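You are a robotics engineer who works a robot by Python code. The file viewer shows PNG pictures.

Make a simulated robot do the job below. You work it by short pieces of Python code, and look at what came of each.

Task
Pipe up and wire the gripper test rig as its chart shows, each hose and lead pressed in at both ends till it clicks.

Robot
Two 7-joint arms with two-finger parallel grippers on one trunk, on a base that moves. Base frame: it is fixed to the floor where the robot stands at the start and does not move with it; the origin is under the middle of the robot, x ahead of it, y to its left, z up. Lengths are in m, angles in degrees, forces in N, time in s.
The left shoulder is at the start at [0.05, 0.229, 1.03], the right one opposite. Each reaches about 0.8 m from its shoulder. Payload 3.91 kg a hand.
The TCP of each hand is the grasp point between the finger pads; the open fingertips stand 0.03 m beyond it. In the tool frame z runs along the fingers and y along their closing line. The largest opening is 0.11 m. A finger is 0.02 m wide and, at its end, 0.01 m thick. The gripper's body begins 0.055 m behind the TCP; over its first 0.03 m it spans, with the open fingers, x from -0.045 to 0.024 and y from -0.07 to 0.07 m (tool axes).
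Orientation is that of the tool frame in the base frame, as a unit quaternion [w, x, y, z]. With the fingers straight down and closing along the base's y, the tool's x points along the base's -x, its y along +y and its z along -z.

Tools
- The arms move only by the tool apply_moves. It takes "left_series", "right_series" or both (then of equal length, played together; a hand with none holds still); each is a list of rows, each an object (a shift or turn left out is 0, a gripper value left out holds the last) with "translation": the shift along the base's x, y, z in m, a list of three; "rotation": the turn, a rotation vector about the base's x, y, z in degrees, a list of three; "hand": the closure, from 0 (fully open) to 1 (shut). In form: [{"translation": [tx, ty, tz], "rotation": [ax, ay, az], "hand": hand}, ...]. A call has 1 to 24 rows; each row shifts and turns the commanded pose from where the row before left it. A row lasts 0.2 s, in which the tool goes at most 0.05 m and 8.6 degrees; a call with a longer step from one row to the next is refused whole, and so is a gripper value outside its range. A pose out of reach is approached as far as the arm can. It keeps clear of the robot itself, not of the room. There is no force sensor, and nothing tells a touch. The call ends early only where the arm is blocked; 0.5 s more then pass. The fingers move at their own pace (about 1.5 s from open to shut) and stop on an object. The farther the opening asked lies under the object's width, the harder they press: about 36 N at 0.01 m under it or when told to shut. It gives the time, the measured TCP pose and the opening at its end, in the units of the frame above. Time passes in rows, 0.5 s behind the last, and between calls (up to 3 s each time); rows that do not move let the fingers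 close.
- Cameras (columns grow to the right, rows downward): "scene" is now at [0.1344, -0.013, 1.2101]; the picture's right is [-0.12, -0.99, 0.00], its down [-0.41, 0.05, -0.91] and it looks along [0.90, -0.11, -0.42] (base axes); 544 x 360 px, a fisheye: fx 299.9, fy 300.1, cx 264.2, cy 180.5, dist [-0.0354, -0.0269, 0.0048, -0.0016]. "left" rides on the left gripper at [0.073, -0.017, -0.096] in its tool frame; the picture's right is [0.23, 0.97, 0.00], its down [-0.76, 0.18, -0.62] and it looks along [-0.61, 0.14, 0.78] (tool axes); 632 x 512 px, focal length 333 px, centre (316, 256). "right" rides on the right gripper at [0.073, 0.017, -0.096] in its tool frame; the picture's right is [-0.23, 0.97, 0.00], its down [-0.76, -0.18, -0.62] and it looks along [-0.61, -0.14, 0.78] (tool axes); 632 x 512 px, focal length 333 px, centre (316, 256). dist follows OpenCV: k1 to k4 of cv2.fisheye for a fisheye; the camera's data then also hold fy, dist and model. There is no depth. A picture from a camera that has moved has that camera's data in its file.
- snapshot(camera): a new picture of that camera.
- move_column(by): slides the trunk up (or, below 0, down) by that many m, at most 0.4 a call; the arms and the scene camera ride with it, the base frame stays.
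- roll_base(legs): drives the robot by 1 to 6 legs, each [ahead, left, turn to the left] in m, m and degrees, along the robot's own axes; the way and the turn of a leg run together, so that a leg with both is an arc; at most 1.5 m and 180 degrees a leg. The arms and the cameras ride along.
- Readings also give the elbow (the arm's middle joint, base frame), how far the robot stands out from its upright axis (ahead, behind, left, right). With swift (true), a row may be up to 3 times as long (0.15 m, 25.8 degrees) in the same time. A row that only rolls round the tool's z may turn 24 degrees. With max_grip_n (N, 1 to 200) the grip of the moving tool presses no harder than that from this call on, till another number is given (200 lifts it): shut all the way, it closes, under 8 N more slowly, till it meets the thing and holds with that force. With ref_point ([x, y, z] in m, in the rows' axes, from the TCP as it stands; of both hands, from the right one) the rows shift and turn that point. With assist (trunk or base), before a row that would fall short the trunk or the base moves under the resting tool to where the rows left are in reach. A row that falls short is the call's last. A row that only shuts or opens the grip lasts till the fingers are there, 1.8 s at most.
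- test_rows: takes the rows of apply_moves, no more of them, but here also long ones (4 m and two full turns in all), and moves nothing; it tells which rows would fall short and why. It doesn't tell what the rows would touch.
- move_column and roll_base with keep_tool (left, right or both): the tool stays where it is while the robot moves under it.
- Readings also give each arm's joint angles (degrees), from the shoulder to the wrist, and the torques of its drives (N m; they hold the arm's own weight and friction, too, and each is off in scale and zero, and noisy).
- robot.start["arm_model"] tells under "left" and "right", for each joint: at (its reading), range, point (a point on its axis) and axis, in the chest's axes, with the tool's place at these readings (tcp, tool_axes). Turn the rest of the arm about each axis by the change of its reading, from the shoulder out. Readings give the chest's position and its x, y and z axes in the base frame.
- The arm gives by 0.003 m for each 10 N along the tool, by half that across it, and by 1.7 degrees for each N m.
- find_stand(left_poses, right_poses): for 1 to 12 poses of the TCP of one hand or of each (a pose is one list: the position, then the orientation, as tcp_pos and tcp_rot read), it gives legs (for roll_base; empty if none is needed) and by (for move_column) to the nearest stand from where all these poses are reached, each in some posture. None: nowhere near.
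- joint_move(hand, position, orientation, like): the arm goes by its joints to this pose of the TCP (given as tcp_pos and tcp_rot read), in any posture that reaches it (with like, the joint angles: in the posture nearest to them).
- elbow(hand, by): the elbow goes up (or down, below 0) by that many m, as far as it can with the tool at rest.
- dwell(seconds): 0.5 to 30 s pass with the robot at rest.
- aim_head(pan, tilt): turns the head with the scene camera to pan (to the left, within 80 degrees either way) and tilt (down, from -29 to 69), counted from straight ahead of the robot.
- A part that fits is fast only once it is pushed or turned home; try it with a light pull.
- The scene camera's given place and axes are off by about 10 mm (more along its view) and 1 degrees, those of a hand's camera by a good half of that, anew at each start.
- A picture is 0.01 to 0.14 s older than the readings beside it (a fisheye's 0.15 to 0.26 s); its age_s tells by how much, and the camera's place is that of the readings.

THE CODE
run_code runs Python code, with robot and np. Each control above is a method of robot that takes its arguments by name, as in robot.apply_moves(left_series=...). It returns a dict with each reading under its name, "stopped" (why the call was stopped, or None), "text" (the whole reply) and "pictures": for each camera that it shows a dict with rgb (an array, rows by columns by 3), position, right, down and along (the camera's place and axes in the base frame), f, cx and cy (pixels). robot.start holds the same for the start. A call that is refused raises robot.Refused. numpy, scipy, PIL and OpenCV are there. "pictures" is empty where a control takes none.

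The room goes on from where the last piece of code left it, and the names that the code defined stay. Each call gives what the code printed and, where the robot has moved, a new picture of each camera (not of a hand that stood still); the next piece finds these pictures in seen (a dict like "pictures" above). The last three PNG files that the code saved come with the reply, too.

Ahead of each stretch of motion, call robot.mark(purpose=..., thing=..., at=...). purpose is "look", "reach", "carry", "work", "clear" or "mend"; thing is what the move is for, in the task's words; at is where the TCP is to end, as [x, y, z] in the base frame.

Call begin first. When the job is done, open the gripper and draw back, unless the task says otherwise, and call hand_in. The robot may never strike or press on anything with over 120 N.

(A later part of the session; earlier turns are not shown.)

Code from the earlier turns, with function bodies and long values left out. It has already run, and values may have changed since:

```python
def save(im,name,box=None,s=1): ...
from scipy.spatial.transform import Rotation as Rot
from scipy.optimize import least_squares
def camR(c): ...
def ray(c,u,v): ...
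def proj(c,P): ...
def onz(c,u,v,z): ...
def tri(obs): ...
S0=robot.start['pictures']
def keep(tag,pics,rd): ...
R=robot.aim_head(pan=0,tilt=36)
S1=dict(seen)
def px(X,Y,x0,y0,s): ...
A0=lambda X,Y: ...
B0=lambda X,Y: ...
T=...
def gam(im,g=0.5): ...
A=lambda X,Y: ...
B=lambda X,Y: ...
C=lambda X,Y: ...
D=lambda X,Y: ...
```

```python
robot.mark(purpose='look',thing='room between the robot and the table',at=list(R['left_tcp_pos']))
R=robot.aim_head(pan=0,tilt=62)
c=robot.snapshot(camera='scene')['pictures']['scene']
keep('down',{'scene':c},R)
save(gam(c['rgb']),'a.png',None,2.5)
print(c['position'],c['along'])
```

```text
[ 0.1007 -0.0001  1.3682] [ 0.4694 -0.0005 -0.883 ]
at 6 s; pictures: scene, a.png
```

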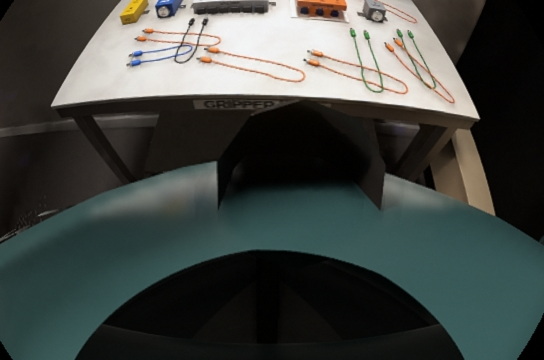

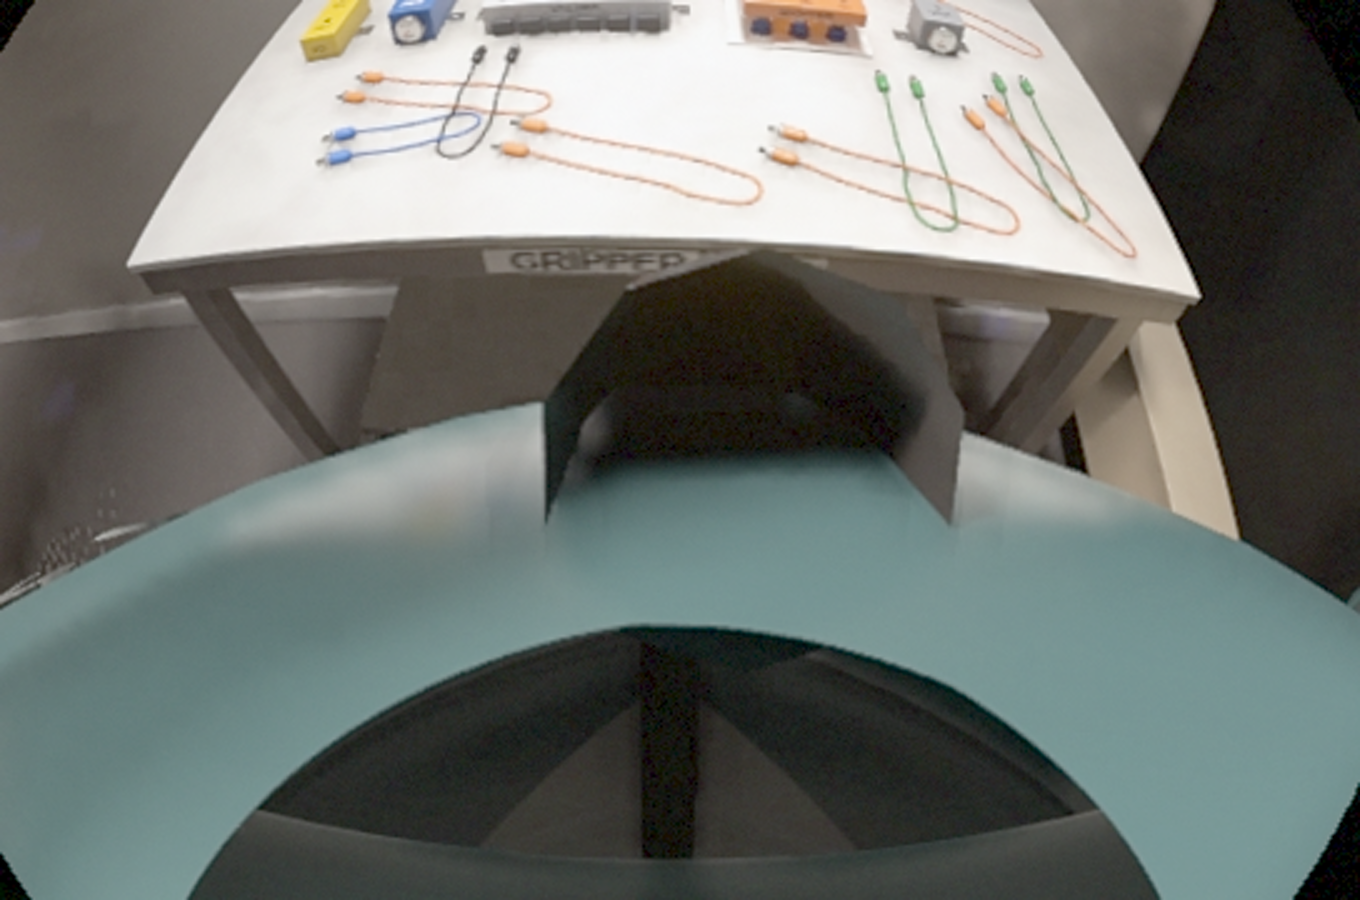

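```python
AM=robot.start['arm_model']
def fk(hand,q,full=False):
    m=AM[hand]; Rm=np.eye(3); t=np.zeros(3); pts=[]; axs=[]
    for i in range(7):
        a=np.array(m['axis'][i],float); a/=np.linalg.norm(a); p=np.array(m['point'][i],float)
        pts.append(Rm@p+t); axs.append(Rm@a)
        th=np.radians(q[i]-m['at'][i]); K=np.array([[0,-a[2],a[1]],[a[2],0,-a[0]],[-a[1],a[0],0]])
        Ri=np.eye(3)+np.sin(th)*K+(1-np.cos(th))*K@K
        t=t+Rm@(p-Ri@p); Rm=Rm@Ri
    P=Rm@np.array(m['tcp'])+t; O=Rm@np.array(m['tool_axes']).T
    return (P,O,np.array(pts),np.array(axs)) if full else (P,O)
def ik(hand,P,O,q0,it=60,center=0.0):
    q=np.array(q0,float); rg=np.array(AM[hand]['range'],float); lo,hi=rg[:,0]+2,rg[:,1]-2
    mid=(lo+hi)/2; hw=(hi-lo)/2
    for k in range(it):
        p,o,pts,axs=fk(hand,q,True)
        e=np.r_[P-p,0.25*Rot.from_matrix(O@o.T).as_rotvec()]
        J=np.vstack([np.cross(axs,p-pts).T,0.25*axs.T])
        Ji=J.T@np.linalg.inv(J@J.T+1e-4*np.eye(6))
        dq=np.degrees(Ji@e)
        if center and k<it-10:
            g=-((q-mid)/hw)**5*center
            dq+=(np.eye(7)-np.linalg.pinv(J)@J)@g
        n=np.abs(dq).max()
        if n>15: dq*=15/n
        q=np.clip(q+dq,lo,hi)
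        if not center and np.linalg.norm(e)<2e-4: break
    p,o=fk(hand,q)
    return q,np.linalg.norm(np.r_[P-p,0.25*Rot.from_matrix(O@o.T).as_rotvec()])
Z=np.array([0,0,1.])
def hd(deg): return np.array([np.cos(np.radians(deg)),np.sin(np.radians(deg)),0])
def O_pick(deg,a=50):
    d=hd(deg); a=np.radians(a); z=-np.cos(a)*Z+np.sin(a)*d; x=np.sin(a)*Z+np.cos(a)*d
    return np.array([x,np.cross(z,x),z]).T
def O_ins(deg,a=50):
    h=hd(deg); a=np.radians(a); z=np.cos(a)*h-np.sin(a)*Z; x=-np.sin(a)*h-np.cos(a)*Z
    return np.array([x,np.cross(z,x),z]).T
rng=np.random.default_rng(0)
def sols(hand,P,O,chest,n=10):
    rg=np.array(AM[hand]['range'],float); out=[]
    for i in range(n):
        q0=np.array([50,40,0,70,0,0,0])+rng.uniform(-1,1,7)*[40,30,60,30,120,80,150]
        q,e=ik(hand,np.array(P)-chest,O,q0,center=20)
        if e<1e-3 and not any(np.abs(q-x).max()<25 for x in out): out.append(q)
    return out
print(fk('right',[0,0,0,0,0,0,0],True))
ch=np.array([0.3,0,1.25])
for nm,h,P,O in [('g1 pick','right',(0.78,-0.24,0.935),O_pick(5)),('o3 pick','right',(0.68,-0.14,0.935),O_pick(80)),('o4 pick','right',(0.76,-0.36,0.935),O_pick(50)),
  ('cupB ins','right',(0.87,-0.16,1.01),O_ins(0)),('cupE ins','right',(0.98,-0.16,1.01),O_ins(0)),('sig ins','right',(0.95,0.11,1.01),O_ins(20)),
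  ('black pick','left',(0.83,0.17,0.935),O_pick(0)),('blue pick','left',(0.68,0.31,0.935),O_pick(90)),('blue pick','right',(0.68,0.31,0.935),O_pick(90)),('x1','left',(0.95,0.41,1.0),O_ins(0)),('v3','left',(0.89,0.11,1.0),O_ins(0))]:
    print(nm,h,[np.round(q).astype(int).tolist() for q in sols(h,P,O,ch)])
```

```text
(array([ 0.0499, -0.229 , -0.8   ]), array([[-1.    , -0.    ,  0.0003],
       [-0.    ,  1.    ,  0.    ],
       [-0.0003,  0.    , -1.    ]]), array([[ 0.05  , -0.1646,  0.    ],
       [ 0.05  , -0.229 ,  0.    ],
       [ 0.05  , -0.229 , -0.093 ],
       [ 0.07  , -0.2289, -0.31  ],
       [ 0.0501, -0.229 , -0.406 ],
       [ 0.05  , -0.2289, -0.61  ],
       [ 0.0499, -0.2289, -0.665 ]]), array([[ 0.    , -1.    ,  0.    ],
       [-1.    ,  0.    , -0.0001],
       [ 0.0001,  0.    , -1.    ],
       [-0.0001, -1.    , -0.0001],
       [ 0.0002,  0.0001, -1.    ],
       [-0.0001, -1.    , -0.0001],
       [ 0.0003,  0.    , -1.    ]]))
g1 pick right [[37, 60, -68, 119, 9, -55, -109], [1, -15, 15, 119, 6, -69, 154]]
o3 pick right [[15, 53, -36, 114, -93, 55, -51], [6, 40, -19, 114, 79, -69, 127], [47, 64, -77, 114, -79, 34, -53]]
o4 pick right [[8, 71, -27, 95, -66, 40, -63], [91, -2, 128, 95, -60, -95, 28], [0, 42, 10, 95, 83, -71, 122], [90, -3, 127, 95, 121, 96, -151]]
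cupB ins right [[62, 39, -72, 102, 34, -75, 63], [35, 18, -30, 102, 13, -88, 32]]
cupE ins right [[63, 23, -61, 70, 35, -66, 43]]
sig ins right [[72, -9, -74, 46, 40, -58, 40]]
black pick left [[7, -21, 5, 108, -13, -62, 168], [48, 43, -75, 108, 9, -66, -105]]
blue pick left [[88, 37, -125, 109, 64, -106, -11], [5, -15, -1, 109, 112, 102, 69], [5, -12, -3, 109, -65, -104, -110], [81, 40, -117, 109, -121, 111, 166]]
blue pick right [[60, -16, -90, 60, -103, 35, -21], [42, -20, -64, 60, 54, -51, 148]]
x1 left [[40, 23, 2, 70, -155, 73, 170], [53, 49, -47, 70, 55, -55, 14], [40, 24, 1, 70, 25, -73, -9], [55, -6, 51, 70, -16, -76, -46], [83, 55, -98, 70, -106, 37, -154]]
v3 left [[57, 26, -64, 94, 27, -78, 58]]
at 6 s; pictures: none, as the robot has not moved
```

```python
robot.mark(purpose='reach',thing='gripper test rig',at=[0.628,-0.132,1.464])
R=robot.aim_head(pan=0,tilt=34)
R=robot.roll_base(legs=[[0.30,0,0]])
print(R['text'])
```

```text
t: 9.4
left_tcp_pos: [0.5647, 0.1127, 1.4059]
left_tcp_rot: [0.001, 0.0, 1.0, 0.001]
left_gripper_width: 0.11
left_joint angles: [137.1, 31.8, -75.8, 99.7, -38.7, 115.4, -94.3]
left_joint torques: [7.16, -0.13, 4.43, -3.45, 0.1, 0.05, 0.01]
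left_elbow: [0.5339, 0.3755, 1.4501]
right_tcp_pos: [0.6274, -0.1306, 1.4629]
right_tcp_rot: [-0.001, 0.0, 1.0, 0.001]
right_gripper_width: 0.1101
right_joint angles: [156.2, 25.4, -106.8, 77.5, -33.7, 115.5, -123.5]
right_joint torques: [7.17, -0.68, 3.38, -4.08, 0.02, 0.05, -0.05]
right_elbow: [0.4721, -0.3455, 1.5087]
trunk travel left (down, up): [-0.468, 0.035]
robot x, y, heading: [0.2983, 0.002, -0.4]
stands out: [0.375, 0.295, 0.441, 0.416]
chest position: [0.299, 0.0, 1.2476]
chest axes: [[1.0, 0.0, -0.0007], [0.0, 1.0, 0.0], [0.0007, 0.0, 1.0]]
head pan, tilt: [-0.1, 34.0]
at 9 s; pictures: scene, right, left
```

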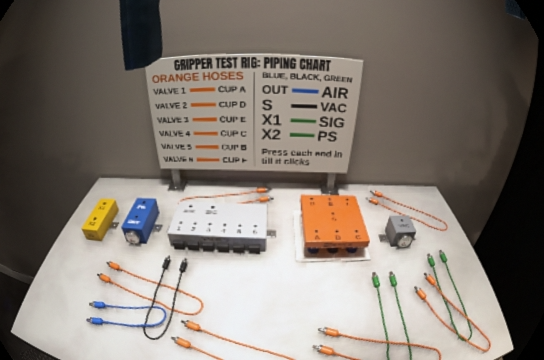

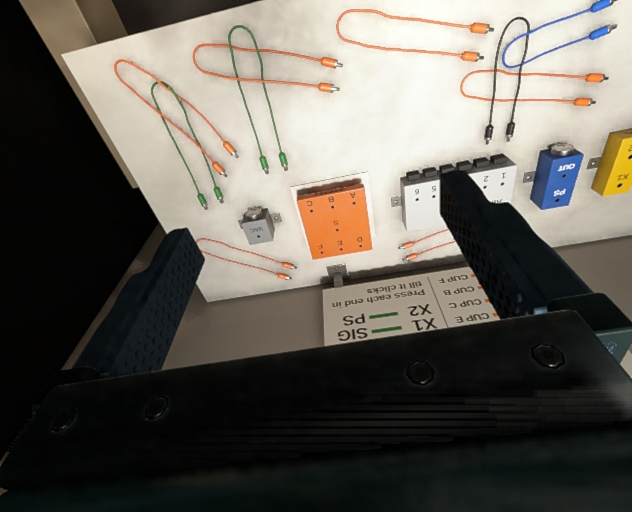

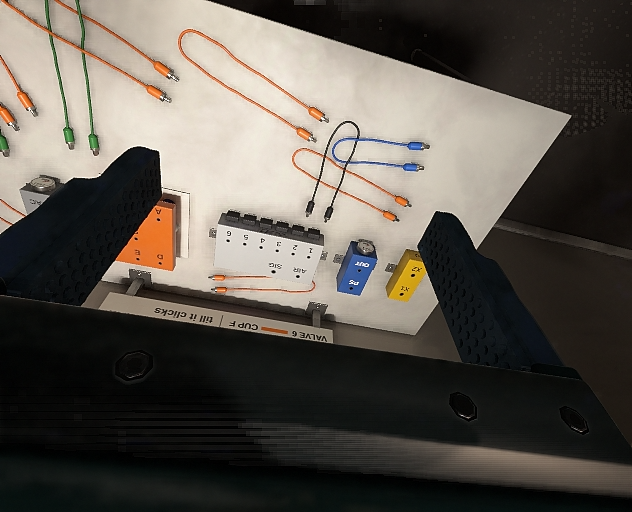

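```python
def snap(cam,n=3):
    cs=[robot.snapshot(camera=cam) for i in range(n)]
    c=dict(cs[-1]['pictures'][cam])
    c['rgb']=np.mean([x['pictures'][cam]['rgb'].astype(np.float32) for x in cs],0).round().astype(np.uint8)
    return c,cs
S2={}
for k in('scene','right','left'):
    S2[k],cs=snap(k,4)
    print(k,[x['pictures'][k]['position'] for x in cs],[x['pictures'][k]['along'] for x in cs][:2], np.std([x['pictures'][k]['rgb'].astype(float) for x in cs],0).mean())
print(cs[0].keys(), cs[0]['text'])
keep('near',S2,R)
save(S2['scene']['rgb'],'a.png',(140,50,370,180),6)
save(S2['right']['rgb'],'b.png',(100,0,400,290),5)
save(S2['left']['rgb'],'c.png',(170,90,450,320),5)
```

```text
scene [array([ 0.4302, -0.0001,  1.4111]), array([ 0.4302, -0.0001,  1.4111]), array([ 0.4302, -0.0001,  1.4111]), array([ 0.4302, -0.0001,  1.4111])] [array([ 0.8285, -0.001 , -0.56  ]), array([ 0.8285, -0.001 , -0.56  ])] 0.6004504628979268
right [array([ 0.5535, -0.1143,  1.5591]), array([ 0.5535, -0.1143,  1.5591]), array([ 0.5535, -0.1143,  1.5591]), array([ 0.5535, -0.1143,  1.5591])] [array([ 0.6078, -0.1425, -0.7812]), array([ 0.6078, -0.1425, -0.7812])] 4.485895171357364
left [array([0.4921, 0.0972, 1.5004]), array([0.4921, 0.0972, 1.5004]), array([0.4921, 0.0972, 1.5004]), array([0.4921, 0.0972, 1.5004])] [array([ 0.6057,  0.1412, -0.7831]), array([ 0.6057,  0.1412, -0.7831])] 3.004251874184282
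dict_keys(['stopped', 'text', 'taken', 'pictures']) taken
at 9 s; pictures: a.png, b.png, c.png
```

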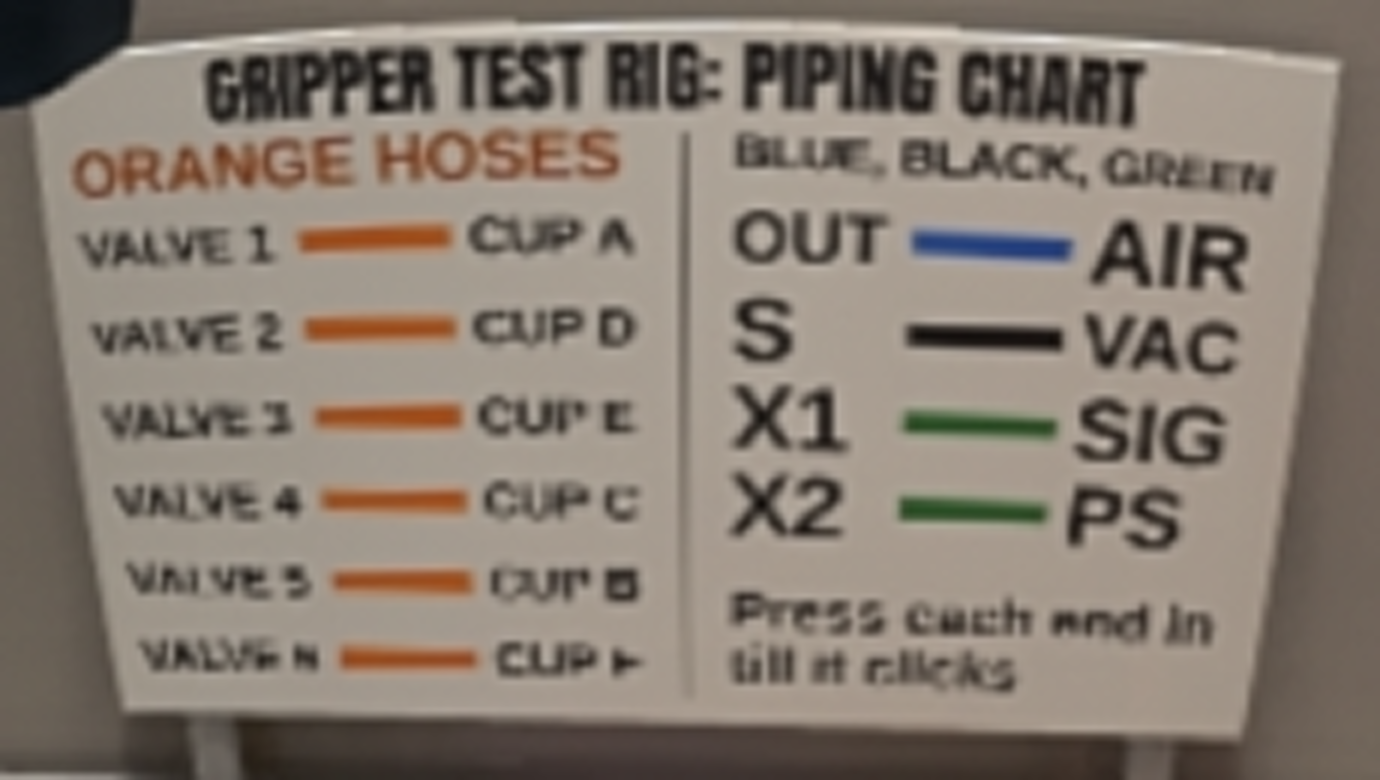

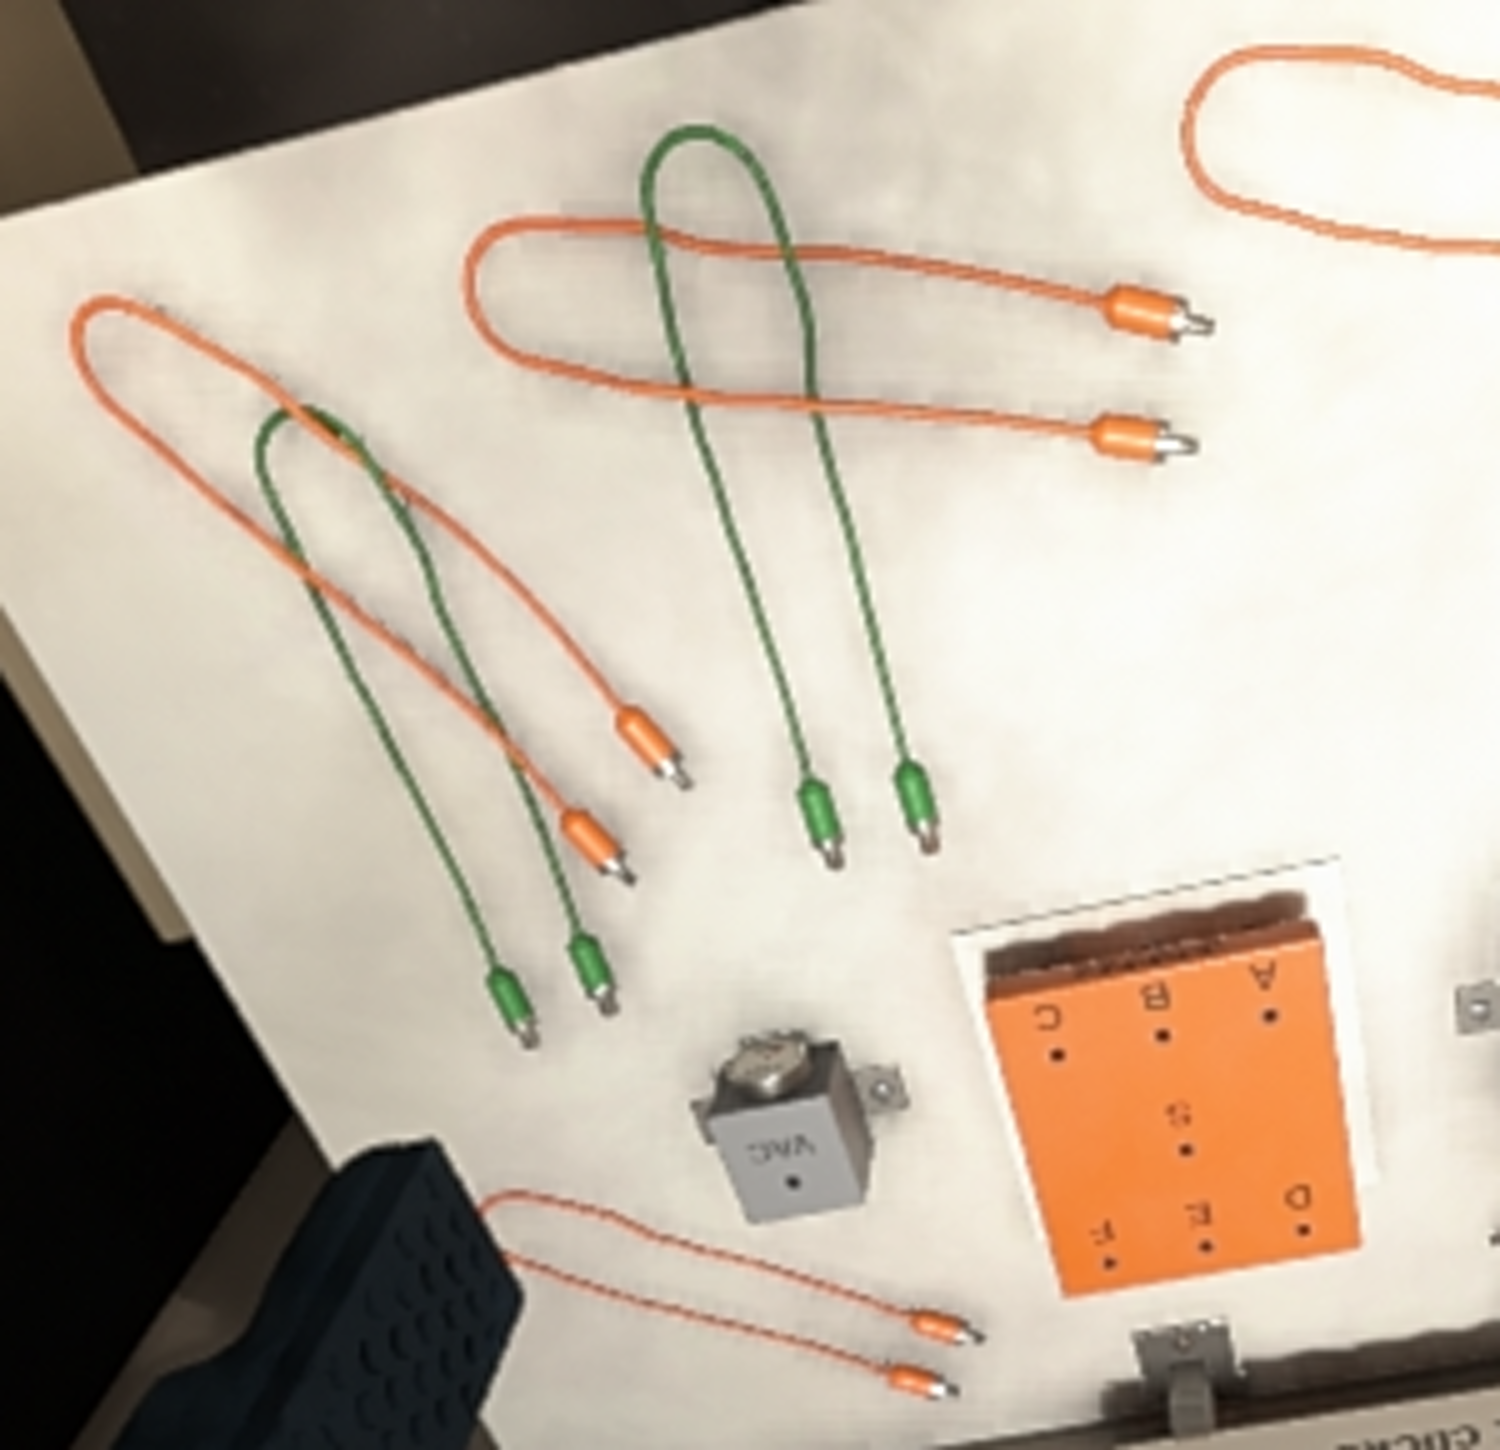

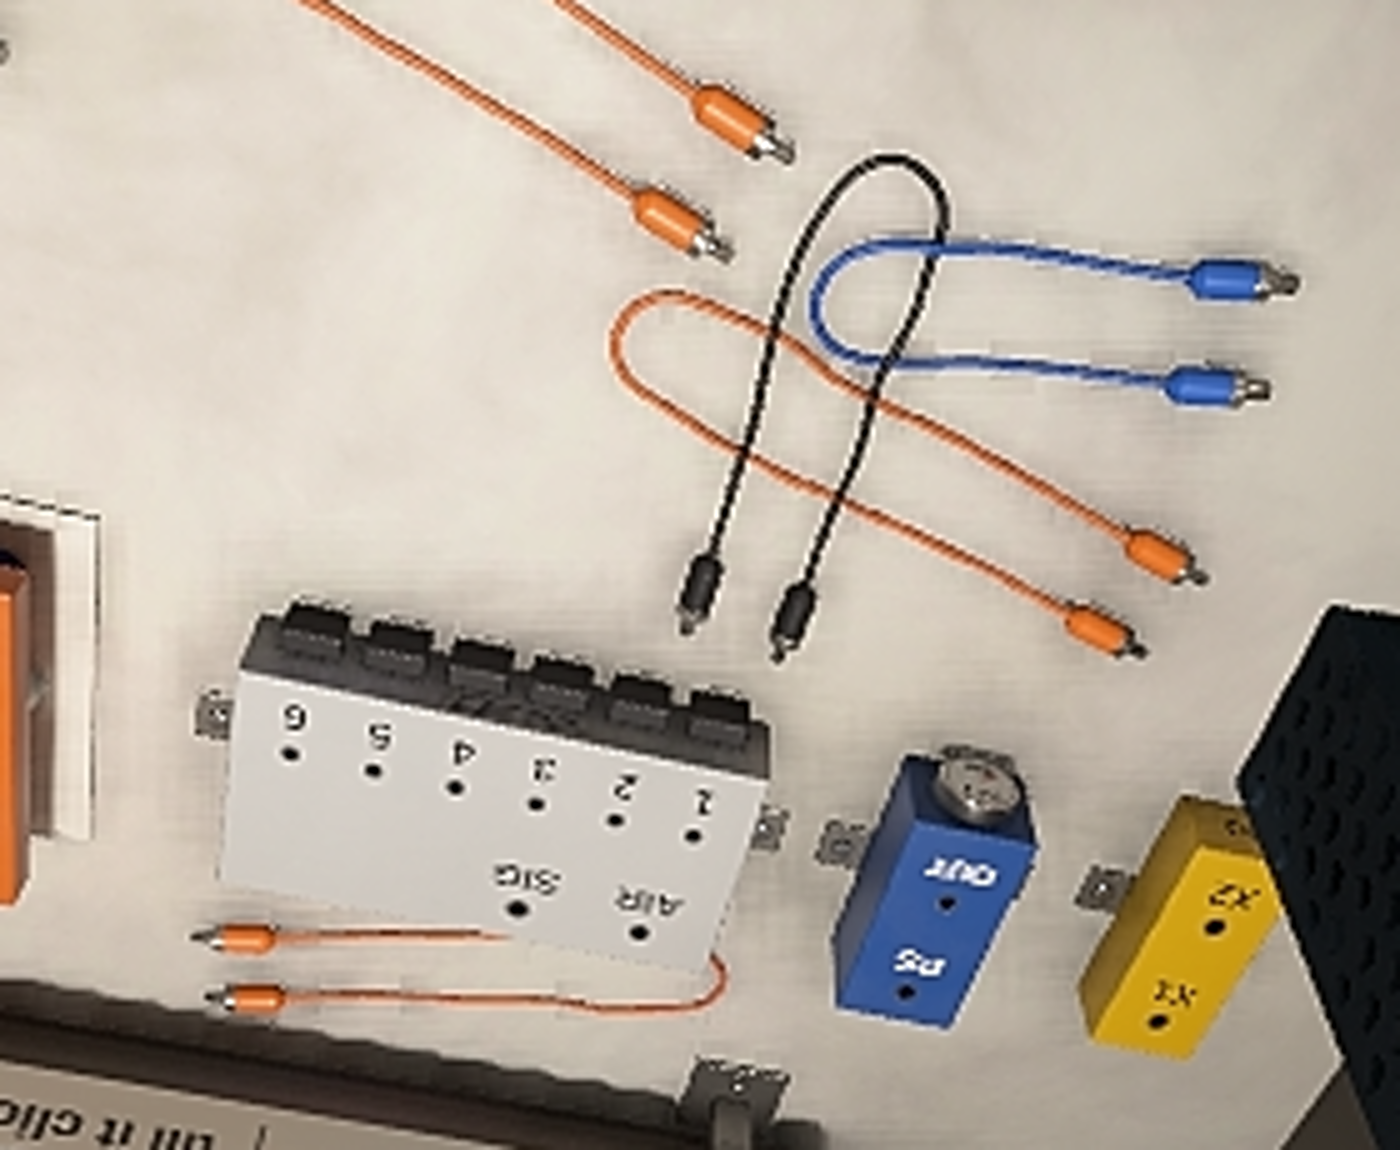

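```python
from scipy import ndimage as ndi
def blob(im,u,v,r=3,thr=0.6):
    g=im.astype(float).max(2); H,W=g.shape
    u0,v0=int(round(u)),int(round(v)); r=int(r); m=r+2
    if u0-m<0 or v0-m<0 or u0+m>=W or v0+m>=H: return None
    w=g[v0-m:v0+m+1,u0-m:u0+m+1]; bg=np.percentile(w,65)
    inner=ndi.gaussian_filter(w,0.7)[2:-2,2:-2]; j,i=np.unravel_index(inner.argmin(),inner.shape); j+=2;i+=2
    mn=w[j-1:j+2,i-1:i+2].min()
    dk=np.clip((bg-w)/(bg-mn+1e-6),0,1)
    lab,n=ndi.label(dk>0.45)
    if lab[j,i]==0: return None
    mk=ndi.binary_dilation(lab==lab[j,i]); wt=np.clip(dk-0.1,0,0.75)*mk
    yy,xx=np.mgrid[:w.shape[0],:w.shape[1]]
    return (xx*wt).sum()/wt.sum()+u0-m,(yy*wt).sum()/wt.sum()+v0-m,(wt.sum()/0.75),mn/bg
OBS=[] # (pic id, point, u, v, sigma)
PICS={}
def addpic(pid,cam,c): PICS[pid]=dict(cam=cam,c=c)
for t,S in(('0',S0),('1',S1),('2',S2)):
    for k in S: addpic(k+t,k,S[k])
def addobs(pid,d,tr=None,ref=True,sg=0.3):
    for k,(X,Y) in d.items():
        u,v=px(X,Y,*tr) if tr else (X,Y)
        if ref:
            b=blob(PICS[pid]['c']['rgb'],u,v,2)
            if b is None: print('miss',pid,k); continue
            if np.hypot(b[0]-u,b[1]-v)>1.2: print('far',pid,k,b[0]-u,b[1]-v)
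            u,v=b[:2]
        OBS.append((pid,k,u,v,sg))
addobs('right2',dict(A=(1270,1016),B=(1162,1036),C=(1057,1055),S=(1186,1150),D=(1303,1230),E=(1205,1246),F=(1109,1263),VAC=(794,1182)),(100,0,5))
addobs('left2',dict(V6=(290,753),V5=(373,771),V4=(455,787),V3=(536,804),V2=(615,820),V1=(693,835),SIG=(517,908),AIR=(639,932),OUT=(946,903),PS=(906,992),X2=(1214,927),X1=(1158,1021)),(170,90,5))
addobs('right1',dict(A=(667,456),B=(615,463),C=(566,471),S=(624,507),D=(679,538),E=(632,545),F=(585,551),VAC=(434,517),V6=(817,443),V5=(856,437),V4=(895,431),V3=(936,425),V2=(977,419),SIG=(936,471),AIR=(999,462),X2=(1318,360)),(150,150,3))
save(S2['right']['rgb'],'a.png',(390,0,632,270),5)
save(S2['left']['rgb'],'b.png',(0,0,240,290),5)
save(S2['scene']['rgb'],'c.png',(70,180,430,270),4.5)
```

```text
at 9 s; pictures: a.png, b.png, c.png
```

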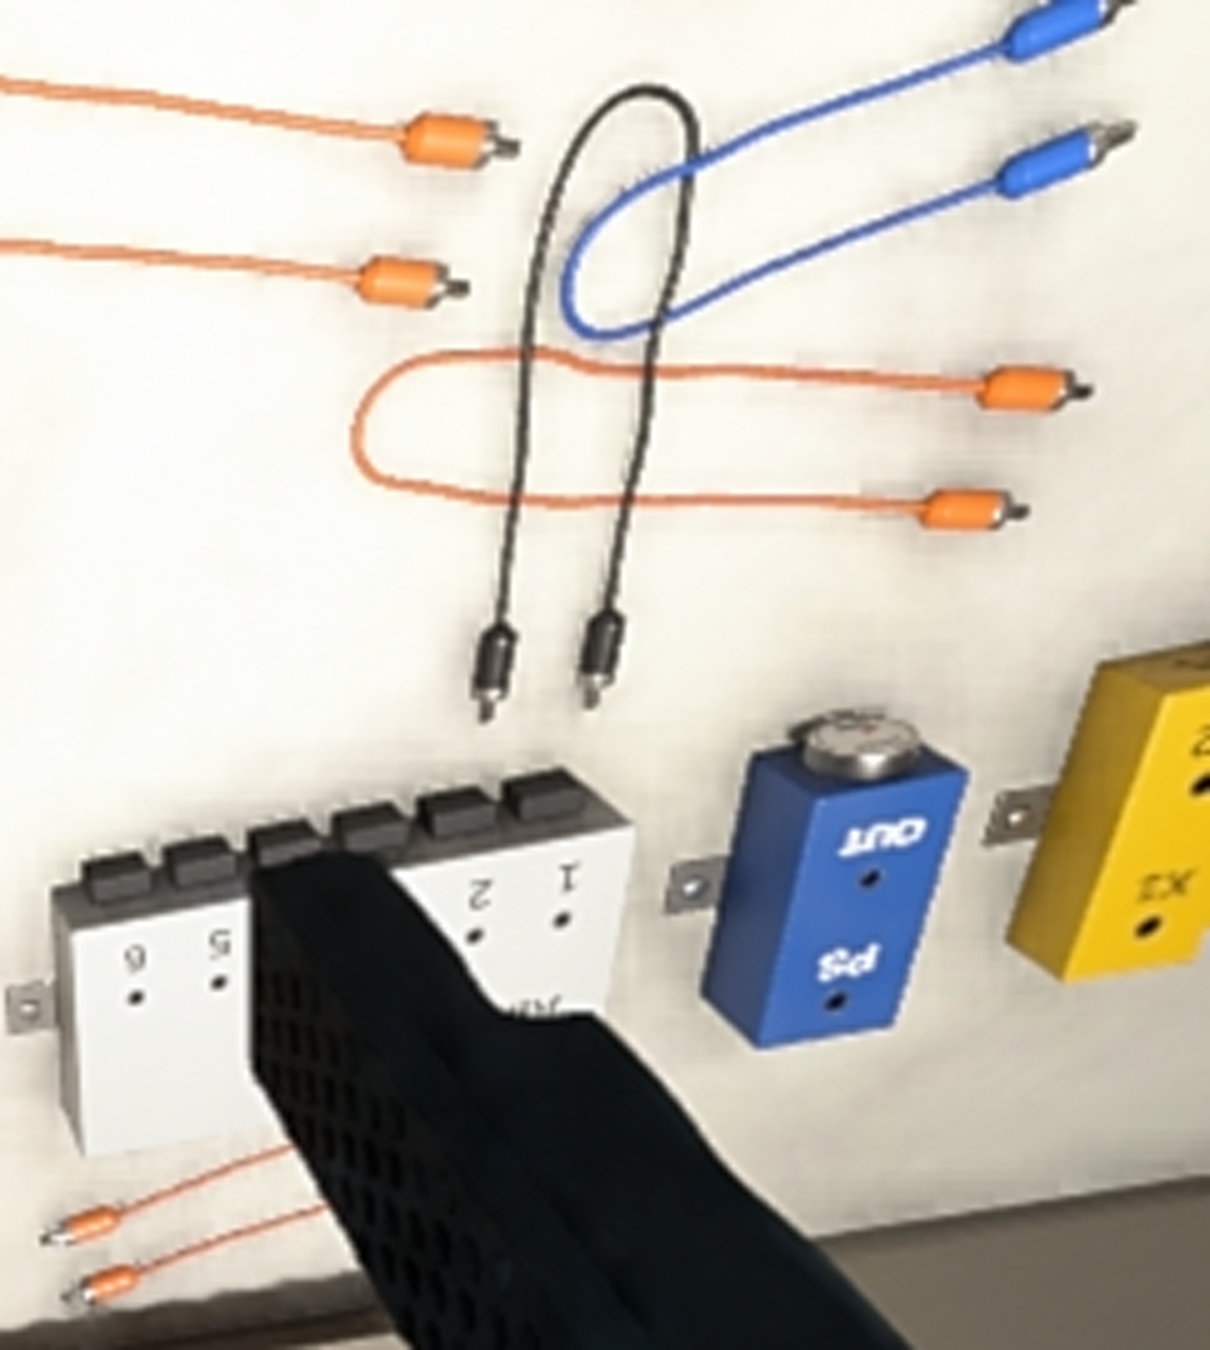

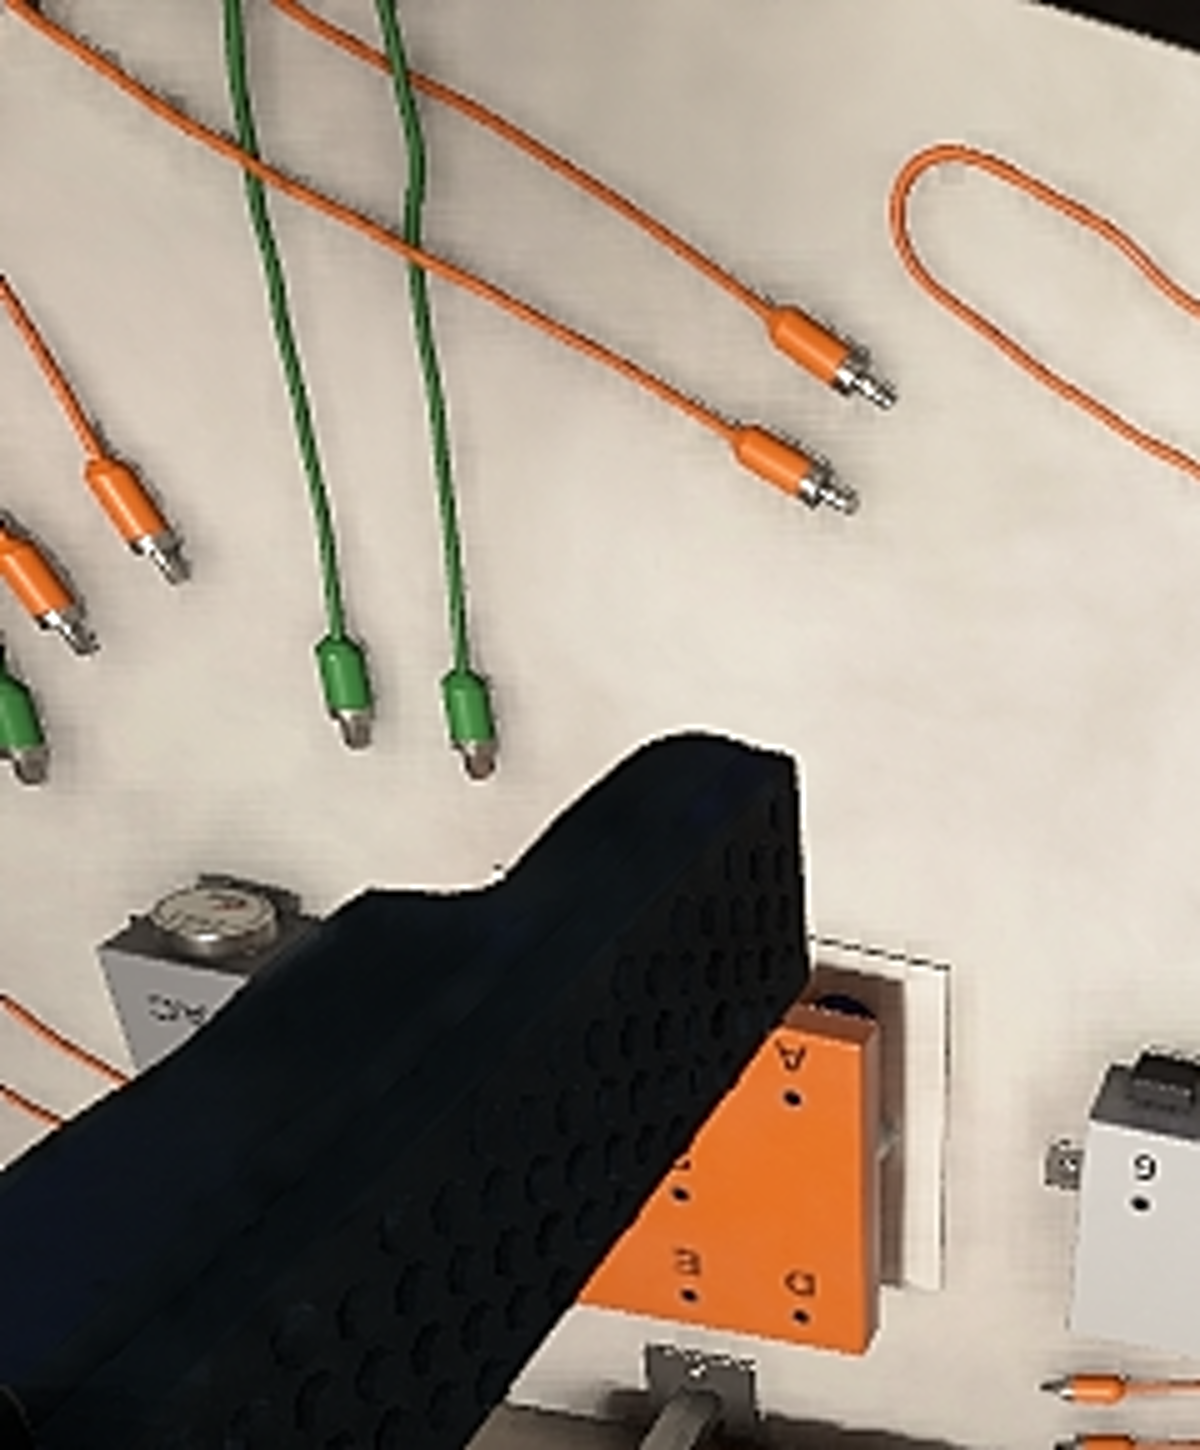

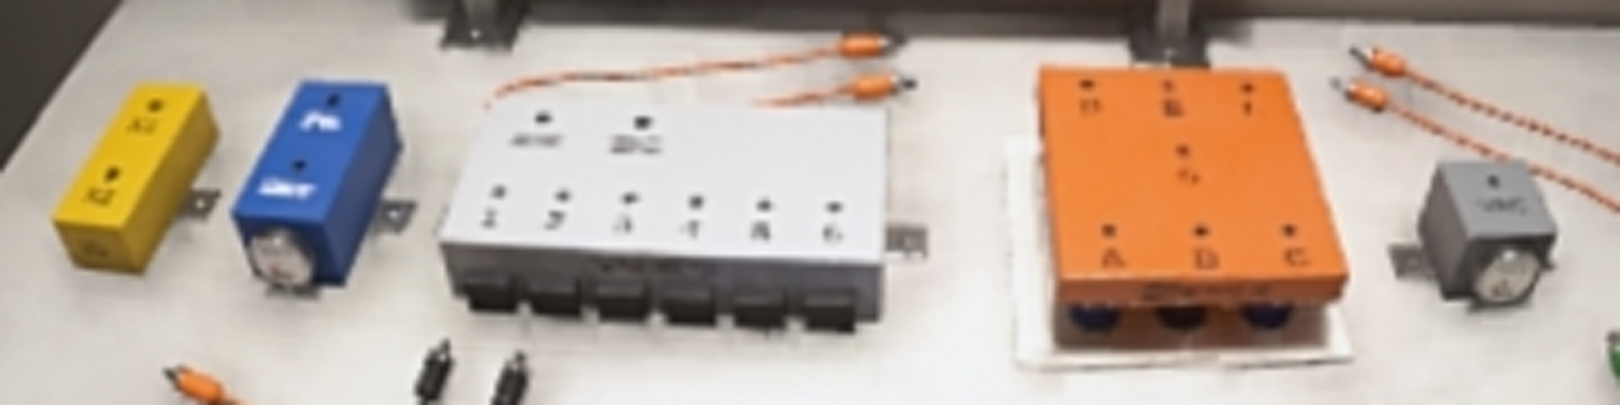

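```python
addobs('right2',dict(V6=(135,998),V5=(218,983),V2=(474,935),V1=(562,919),OUT=(869,878),PS=(836,1001),X1=(1148,927)),(390,0,5))
addobs('left2',dict(A=(792,1098),S=(680,1194),E=(688,1295),D=(800,1316)),(0,0,5))
addobs('scene2',dict(X1=(155,106),X2=(112,174),PS=(333,100),OUT=(298,165),AIR=(543,118),SIG=(642,122),V1=(499,192),V2=(562,196),V3=(629,199),V4=(696,202),V5=(765,205),V6=(834,207),A=(1107,231),B=(1201,231),C=(1289,231),S=(1183,151),D=(1086,84),F=(1246,88),VAC=(1495,181)),(70,180,4.5),ref=False,sg=0.5)
# plug bodies (centre of coloured part)
addobs('right2',dict(g1a=(913,792),g1b=(817,810),g2a=(590,962),g2b=(510,994),o3a=(1125,438),o3b=(1140,310),o4a=(588,838),o4b=(643,733),o5a=(912,1379),o5b=(934,1325)),(100,0,5),False,0.6)
addobs('right2',dict(o2a=(398,282),o2b=(443,141),o1a=(957,510),o1b=(1016,389),bla=(1047,165),bka=(493,657),bkb=(603,643),o6a=(90,1223),o6b=(112,1285)),(390,0,5),False,0.6)
addobs('left2',dict(o2a=(670,218),o2b=(731,118),o1a=(1095,627),o1b=(1158,556),bla=(1200,386),blb=(1226,280),bka=(701,578),bkb=(795,608),o6a=(248,938),o6b=(258,998)),(170,90,5),False,0.6)
addobs('left2',dict(g1a=(468,705),g1b=(343,673),o3a=(773,462),o3b=(808,343),o4b=(124,498)),(0,0,5),False,0.6)
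for k,o in T.items():
    if k in('corner','cupB','cupC','cupS','vac','v4','sig','x2','o6'): continue
    for pid,x in zip(('scene1','right1','scene0'),o): OBS.append((pid,k,x[1],x[2],0.6))
GROUPS=[['A','B','C','D','E','F','S'],['V1','V2','V3','V4','V5','V6','AIR','SIG'],['OUT','PS'],['X1','X2'],['g1a','g1b','g2a','g2b','o3a','o3b','o4a','o4b','o5a','o5b','o2a','o2b','o1a','o1b','bla','blb','bka','bkb','o6a','o6b']]
CAL={k:np.zeros(6) for k in('scene','left','right')}
def corr(c,cam,cal=None,d=None):
    cal=CAL[cam] if cal is None else cal
    Rm=camR(c); p=np.array(c['position'],float)+Rm@cal[:3]; Rm=Rm@Rot.from_rotvec(cal[3:]).as_matrix()
    if d is not None: p=p+d[:3]; Rm=Rot.from_rotvec(d[3:]).as_matrix()@Rm
    o=dict(c); o.update(position=p,right=Rm[:,0],down=Rm[:,1],along=Rm[:,2]); return o
PT={}; DP={}
EXTRA=[]
def bundle(verbose=True):
    names=sorted({o[1] for o in OBS}); names=[n for n in names if n in PT or sum(o[1]==n for o in OBS)>1]
    pids=sorted({o[0] for o in OBS}); cams=['scene','left','right']
    for n in names:
        if n not in PT: PT[n]=tri([(corr(PICS[o[0]]['c'],PICS[o[0]]['cam']),o[2],o[3]) for o in OBS if o[1]==n])[0]
    x0=np.r_[np.concatenate([CAL[k] for k in cams]),np.concatenate([DP.get(p,np.zeros(6)) for p in pids]),np.concatenate([PT[n] for n in names])]
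    by={p:[o for o in OBS if o[0]==p and o[1] in names] for p in pids}
    idx={p:[names.index(o[1]) for o in by[p]] for p in pids}; uv={p:np.array([o[2:4] for o in by[p]]) for p in pids}; sg={p:np.array([o[4] for o in by[p]])[:,None] for p in pids}
    def un(x): return x[:18].reshape(3,6),x[18:18+6*len(pids)].reshape(-1,6),x[18+6*len(pids):].reshape(-1,3)
    def res(x,det=False):
        cal,dp,P=un(x); r=[]; dd={}
        for i,p in enumerate(pids):
            c=corr(PICS[p]['c'],PICS[p]['cam'],cal[cams.index(PICS[p]['cam'])],dp[i])
            e=proj(c,P[idx[p]])-uv[p]; dd[p]=e; r.append((e/sg[p]).ravel())
            r.append(dp[i]/PICS[p].get('sg',np.r_[[0.0008]*3,[0.0015]*3]))
        if det: return dd
        r.append((cal/np.array([[.01]*3+[.017]*3,[.005]*3+[.01]*3,[.005]*3+[.01]*3])).ravel())
        for g in GROUPS:
            z=P[[names.index(n) for n in g if n in names],2]; r.append((z-z.mean())/(0.0001 if g[0][0]!='g' else 0.001))
        for f in EXTRA: r.append(f(dict(zip(cams,cal)),dict(zip(names,P))))
        return np.concatenate(r)
    s=least_squares(res,x0,loss='soft_l1',f_scale=2,x_scale=0.001,max_nfev=30)
    cal,dp,P=un(s.x); cov=np.linalg.inv(s.jac.T@s.jac); sd=un(np.sqrt(np.diag(cov)))
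    for k,v in zip(cams,cal): CAL[k]=v.copy()
    for k,v in zip(pids,dp): DP[k]=v.copy()
    for k,v in zip(names,P): PT[k]=v.copy()
    if verbose:
        for i,k in enumerate(cams): print(k,np.round(cal[i][:3]*1e3,1),np.round(np.degrees(cal[i][3:]),2),'+-',np.round(sd[0][i][:3]*1e3,1),np.round(np.degrees(sd[0][i][3:]),2))
        dd=res(s.x,True)
        for i,p in enumerate(pids): print(p,len(dd[p]),'rms %.2f max %.2f'%(np.sqrt((dd[p]**2).mean()),np.abs(dd[p]).max()),np.round(dp[i][:3]*1e3,1),np.round(np.degrees(dp[i][3:]),2))
    return dict(zip(names,sd[2]))
sd=bundle()
for k in sd: print(k,PT[k],np.round(sd[k]*1e3,1))
```

```text
scene [ 3.7  2.7 14.6] [-0.08  0.1  -0.35] +- [4.1 4.7 4. ] [0.27 0.25 0.19]
left [0.3 2.9 1.9] [-0.12  0.03 -0.05] +- [3.7 3.8 3.9] [0.27 0.28 0.23]
right [ -3.9  -0.2 -10.5] [0.1  0.23 0.07] +- [3.9 3.6 4.1] [0.21 0.24 0.22]
left2 31 rms 0.86 max 3.97 [ 0.2  0.1 -0.1] [ 0.01 -0.04  0.02]
right1 30 rms 0.40 max 0.93 [-0.1 -0.   0.3] [ 0.04 -0.01 -0.07]
right2 34 rms 0.64 max 2.56 [-0.7 -0.5  0.5] [0.08 0.02 0.11]
scene0 14 rms 0.28 max 0.91 [ 1.3 -0.2 -0.4] [-0.01 -0.01 -0.01]
scene1 14 rms 0.25 max 0.61 [ 0.3 -0.4 -0.5] [-0.06  0.01 -0.01]
scene2 19 rms 0.58 max 2.37 [ 0.2  0.1 -0.5] [-0.08  0.04  0.08]
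A [ 0.896  -0.1156  0.963 ] [4.2 4.6 4.4]
AIR [0.9776 0.1693 0.9581] [4.8 4.8 4.5]
B [ 0.8953 -0.1603  0.963 ] [4.2 4.6 4.4]
C [ 0.894  -0.2049  0.963 ] [4.3 4.7 4.4]
D [ 1.0084 -0.1187  0.963 ] [4.6 4.8 4.4]
E [ 1.0072 -0.1635  0.963 ] [4.6 4.9 4.4]
F [ 1.0071 -0.2078  0.963 ] [4.7 4.9 4.4]
OUT [0.931  0.2948 0.9628] [4.6 4.9 4.8]
PS [0.9861 0.2932 0.9628] [4.8 5.  4.8]
S [ 0.9533 -0.162   0.963 ] [4.4 4.8 4.4]
SIG [0.9781 0.1156 0.9581] [4.6 4.7 4.5]
V1 [0.9241 0.1814 0.9581] [4.3 4.7 4.5]
V2 [0.9229 0.1478 0.9581] [4.3 4.6 4.5]
V3 [0.9208 0.1146 0.9581] [4.4 4.6 4.5]
V4 [0.9201 0.0811 0.9581] [4.4 4.6 4.5]
V5 [0.9204 0.0472 0.9581] [4.3 4.5 4.5]
V6 [0.9196 0.0138 0.9581] [4.3 4.5 4.5]
VAC [ 0.9363 -0.3376  0.9527] [5.  5.2 5.1]
X1 [0.9741 0.4055 0.9717] [6.3 6.5 7.5]
X2 [0.8998 0.4006 0.9718] [8.3 7.2 7.5]
bka [0.8365 0.1679 0.899 ] [5.5 5.4 8.4]
bkb [0.8413 0.2099 0.8988] [5.8 6.1 9. ]
bla [0.7038 0.3271 0.9159] [4.1 4.8 4.5]
blb [0.661  0.3164 0.9205] [4.5 4.9 5. ]
g1a [ 0.7887 -0.2386  0.9147] [4.3 4.8 4.4]
g1b [ 0.7868 -0.2791  0.9142] [4.3 4.9 4.4]
g2a [ 0.8314 -0.3996  0.9126] [4.7 5.3 4.4]
g2b [ 0.8378 -0.4403  0.9128] [4.8 5.5 4.4]
o1a [0.8098 0.3244 0.9187] [4.3 4.9 4.6]
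o1b [0.7732 0.3364 0.9172] [4.3 4.9 4.6]
o2a [0.6937 0.1246 0.9018] [4.3 4.9 7.4]
o2b [0.6559 0.1384 0.8996] [4.2 5.2 8.2]
o3a [ 0.6813 -0.1278  0.9123] [4.  4.4 4.3]
o3b [ 0.6435 -0.1146  0.9128] [3.9 4.4 4.3]
o4a [ 0.7789 -0.3764  0.9121] [4.5 5.1 4.3]
o4b [ 0.7418 -0.3362  0.9137] [4.3 4.9 4.4]
o5a [ 1.086  -0.3286  0.9209] [7.  5.7 5.5]
o5b [ 1.0551 -0.3072  0.9199] [6.5 5.5 5.4]
o6a [ 1.0781 -0.0048  0.9055] [6.3 5.1 6. ]
o6b [1.1174 0.0027 0.9076] [6.  5.2 5.2]
at 9 s; pictures: none, as the robot has not moved
```

```python
def C_(pid): return corr(PICS[pid]['c'],PICS[pid]['cam'],None,DP.get(pid))
for o in OBS:
    if o[1] in PT and o[0] in('left2','right2','scene2'):
        e=proj(C_(o[0]),PT[o[1]])-o[2:4]
        if np.abs(e).max()>0.5: print(o[0],o[1],np.round(o[2:4],1),np.round(e,1))
```

```text
left2 V6 [227.6 240.3] [-0.6  0. ]
left2 V5 [244.2 243.7] [-0.5  0. ]
left2 SIG [273.1 271.3] [-0.2 -0.8]
left2 AIR [297.4 276.1] [-0.1 -1.5]
left2 X2 [412.5 275. ] [-0.6 -4. ]
left2 X1 [401.2 293.8] [-0.7  1.7]
right2 X1 [619.2 184.9] [2.6 0. ]
scene2 X1 [104.1 203.2] [-0.5 -2.4]
scene2 X2 [ 94.5 218.3] [-0.8  1.5]
scene2 AIR [190.3 205.8] [-0.   1.3]
scene2 SIG [212.3 206.7] [0.1 0.7]
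right2 g1a [282.2 158. ] [ 0.5 -0.1]
right2 o4a [217.2 167.2] [0.4 0.5]
right2 o4b [228.2 146.2] [0.5 0.2]
right2 o5a [282.  275.4] [ 0.2 -1.1]
right2 o5b [286.4 264.6] [ 0.5 -0.9]
right2 o2a [469.2  56. ] [-1.   1.1]
right2 o2b [478.2  27.8] [-0.8  1.4]
right2 o1a [581.  101.6] [ 0.6 -0.5]
right2 o1b [592.8  77.4] [1.  0.1]
right2 bka [488.2 131. ] [-1.6  0.9]
right2 bkb [510.2 128.2] [-1.7  1.1]
right2 o6a [407.6 244.2] [-0.6  0.9]
right2 o6b [412.  256.6] [-0.9  0.5]
left2 o2a [303.6 133.2] [ 1.6 -0. ]
left2 o2b [315.8 113.2] [ 1.9 -0.3]
left2 o1b [401.2 200.8] [ 0.1 -0.6]
left2 bla [409.6 166.8] [ 1.3 -0.3]
left2 blb [414.8 145.6] [ 0.8 -1.8]
left2 bka [309.8 205.2] [1.4 0.5]
left2 bkb [328.6 211.2] [1.7 0.4]
left2 o6a [219.2 277.2] [0.2 0.7]
left2 o6b [221.2 289.2] [0.2 1.1]
left2 g1a [ 93.2 140.6] [-0.6  0.2]
at 9 s; pictures: none, as the robot has not moved
```

```python
import scipy.optimize as so
class _S: pass
def least_squares(res,x0,loss=None,f_scale=2,x_scale=None,max_nfev=8):
    x=np.array(x0,float)
    for it in range(8):
        r=res(x); J=np.empty((len(r),len(x)))
        for i in range(len(x)):
            y=x.copy(); y[i]+=1e-6; J[:,i]=(res(y)-r)/1e-6
        w=np.ones(len(r)) if it<2 else 1/np.sqrt(np.maximum(1,np.abs(r)/f_scale))
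        dx=np.linalg.lstsq(J*w[:,None],-r*w,rcond=None)[0]; x+=dx
        if it>=3 and np.abs(dx).max()<2e-5: break
    s=_S(); s.x=x; s.jac=J*w[:,None]; s.fun=res(x); return s
sd=bundle()
for k in sd: print(k,PT[k],np.round(sd[k]*1e3,1))
```

```text
scene [ 0.4  1.  17.2] [-0.63  0.1  -0.54] +- [3.8 4.  3.3] [0.2  0.23 0.15]
left [2.5 1.9 2.5] [-0.16  0.23  0.1 ] +- [3.5 3.5 3.2] [0.24 0.24 0.21]
right [-4.3 -2.8 -6.4] [0.25 0.48 0.34] +- [3.5 3.5 3.3] [0.19 0.21 0.19]
left2 31 rms 0.18 max 0.56 [ 0.1  0.1 -0. ] [ 0.01 -0.    0.  ]
right1 30 rms 0.26 max 0.82 [-0.  -0.1 -0. ] [-0.02 -0.04 -0.03]
right2 34 rms 0.22 max 0.84 [-0.1  0.   0.1] [0.03 0.04 0.03]
scene0 14 rms 0.14 max 0.31 [ 0.1  0.  -0.1] [-0.04  0.03  0.01]
scene1 14 rms 0.19 max 0.45 [ 0.1 -0.1  0.2] [ 0.   -0.03 -0.02]
scene2 19 rms 0.13 max 0.41 [-0.   0.  -0.1] [0.03 0.01 0.01]
A [ 0.8948 -0.1123  0.9595] [3.9 4.2 3.9]
AIR [0.9901 0.1763 0.9458] [4.2 4.4 4. ]
B [ 0.8935 -0.1571  0.9595] [3.9 4.3 3.9]
C [ 0.892  -0.2016  0.9595] [3.9 4.3 3.9]
D [ 1.0068 -0.1153  0.9595] [4.2 4.4 3.9]
E [ 1.0054 -0.16    0.9595] [4.3 4.5 3.9]
F [ 1.0042 -0.2044  0.9595] [4.3 4.5 3.9]
OUT [0.9367 0.3025 0.9526] [4.3 4.6 4.2]
PS [0.9924 0.3008 0.9526] [4.5 4.7 4.2]
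S [ 0.9516 -0.1585  0.9595] [4.1 4.4 3.9]
SIG [0.9884 0.1211 0.9458] [4.2 4.4 4. ]
V1 [0.9305 0.188  0.9458] [4.  4.3 4. ]
V2 [0.9296 0.154  0.9458] [4.  4.3 4. ]
V3 [0.9288 0.1198 0.9458] [4.  4.2 4. ]
V4 [0.9278 0.0856 0.9458] [4.  4.2 4. ]
V5 [0.9266 0.0516 0.9458] [4.  4.2 4. ]
V6 [0.9257 0.0177 0.9458] [4.  4.2 4. ]
VAC [ 0.9331 -0.3334  0.9496] [4.7 4.8 4.5]
X1 [0.9931 0.4264 0.9424] [4.9 5.3 4.6]
X2 [0.9314 0.4278 0.9424] [4.8 5.1 4.6]
bka [0.8293 0.1681 0.9088] [3.9 4.3 3.9]
bkb [0.8339 0.209  0.9089] [3.9 4.3 3.9]
bla [0.7054 0.3332 0.9091] [3.7 4.4 3.8]
blb [0.666  0.3255 0.909 ] [3.7 4.3 3.8]
g1a [ 0.7887 -0.2355  0.909 ] [3.9 4.4 3.8]
g1b [ 0.7864 -0.2759  0.9089] [4.  4.5 3.8]
g2a [ 0.8286 -0.3945  0.9089] [4.3 4.8 3.8]
g2b [ 0.835 -0.435  0.909] [4.4 5.  3.8]
o1a [0.8142 0.3325 0.9089] [4.  4.5 3.8]
o1b [0.7763 0.3436 0.9088] [3.9 4.5 3.8]
o2a [0.6904 0.126  0.9088] [3.6 4.  3.9]
o2b [0.6527 0.1388 0.9087] [3.5 4.  3.9]
o3a [ 0.6804 -0.1241  0.9084] [3.6 4.  3.8]
o3b [ 0.6426 -0.111   0.9089] [3.6 4.  3.8]
o4a [ 0.776  -0.3712  0.9089] [4.1 4.7 3.8]
o4b [ 0.7408 -0.3325  0.9092] [4.  4.5 3.8]
o5a [ 1.0928 -0.3276  0.909 ] [5.3 5.1 3.9]
o5b [ 1.0605 -0.3056  0.909 ] [5.1 5.  3.9]
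o6a [ 1.0693 -0.0008  0.9087] [4.8 4.6 3.9]
o6b [1.1099 0.0067 0.9088] [5.  4.7 3.9]
at 9 s; pictures: none, as the robot has not moved
```

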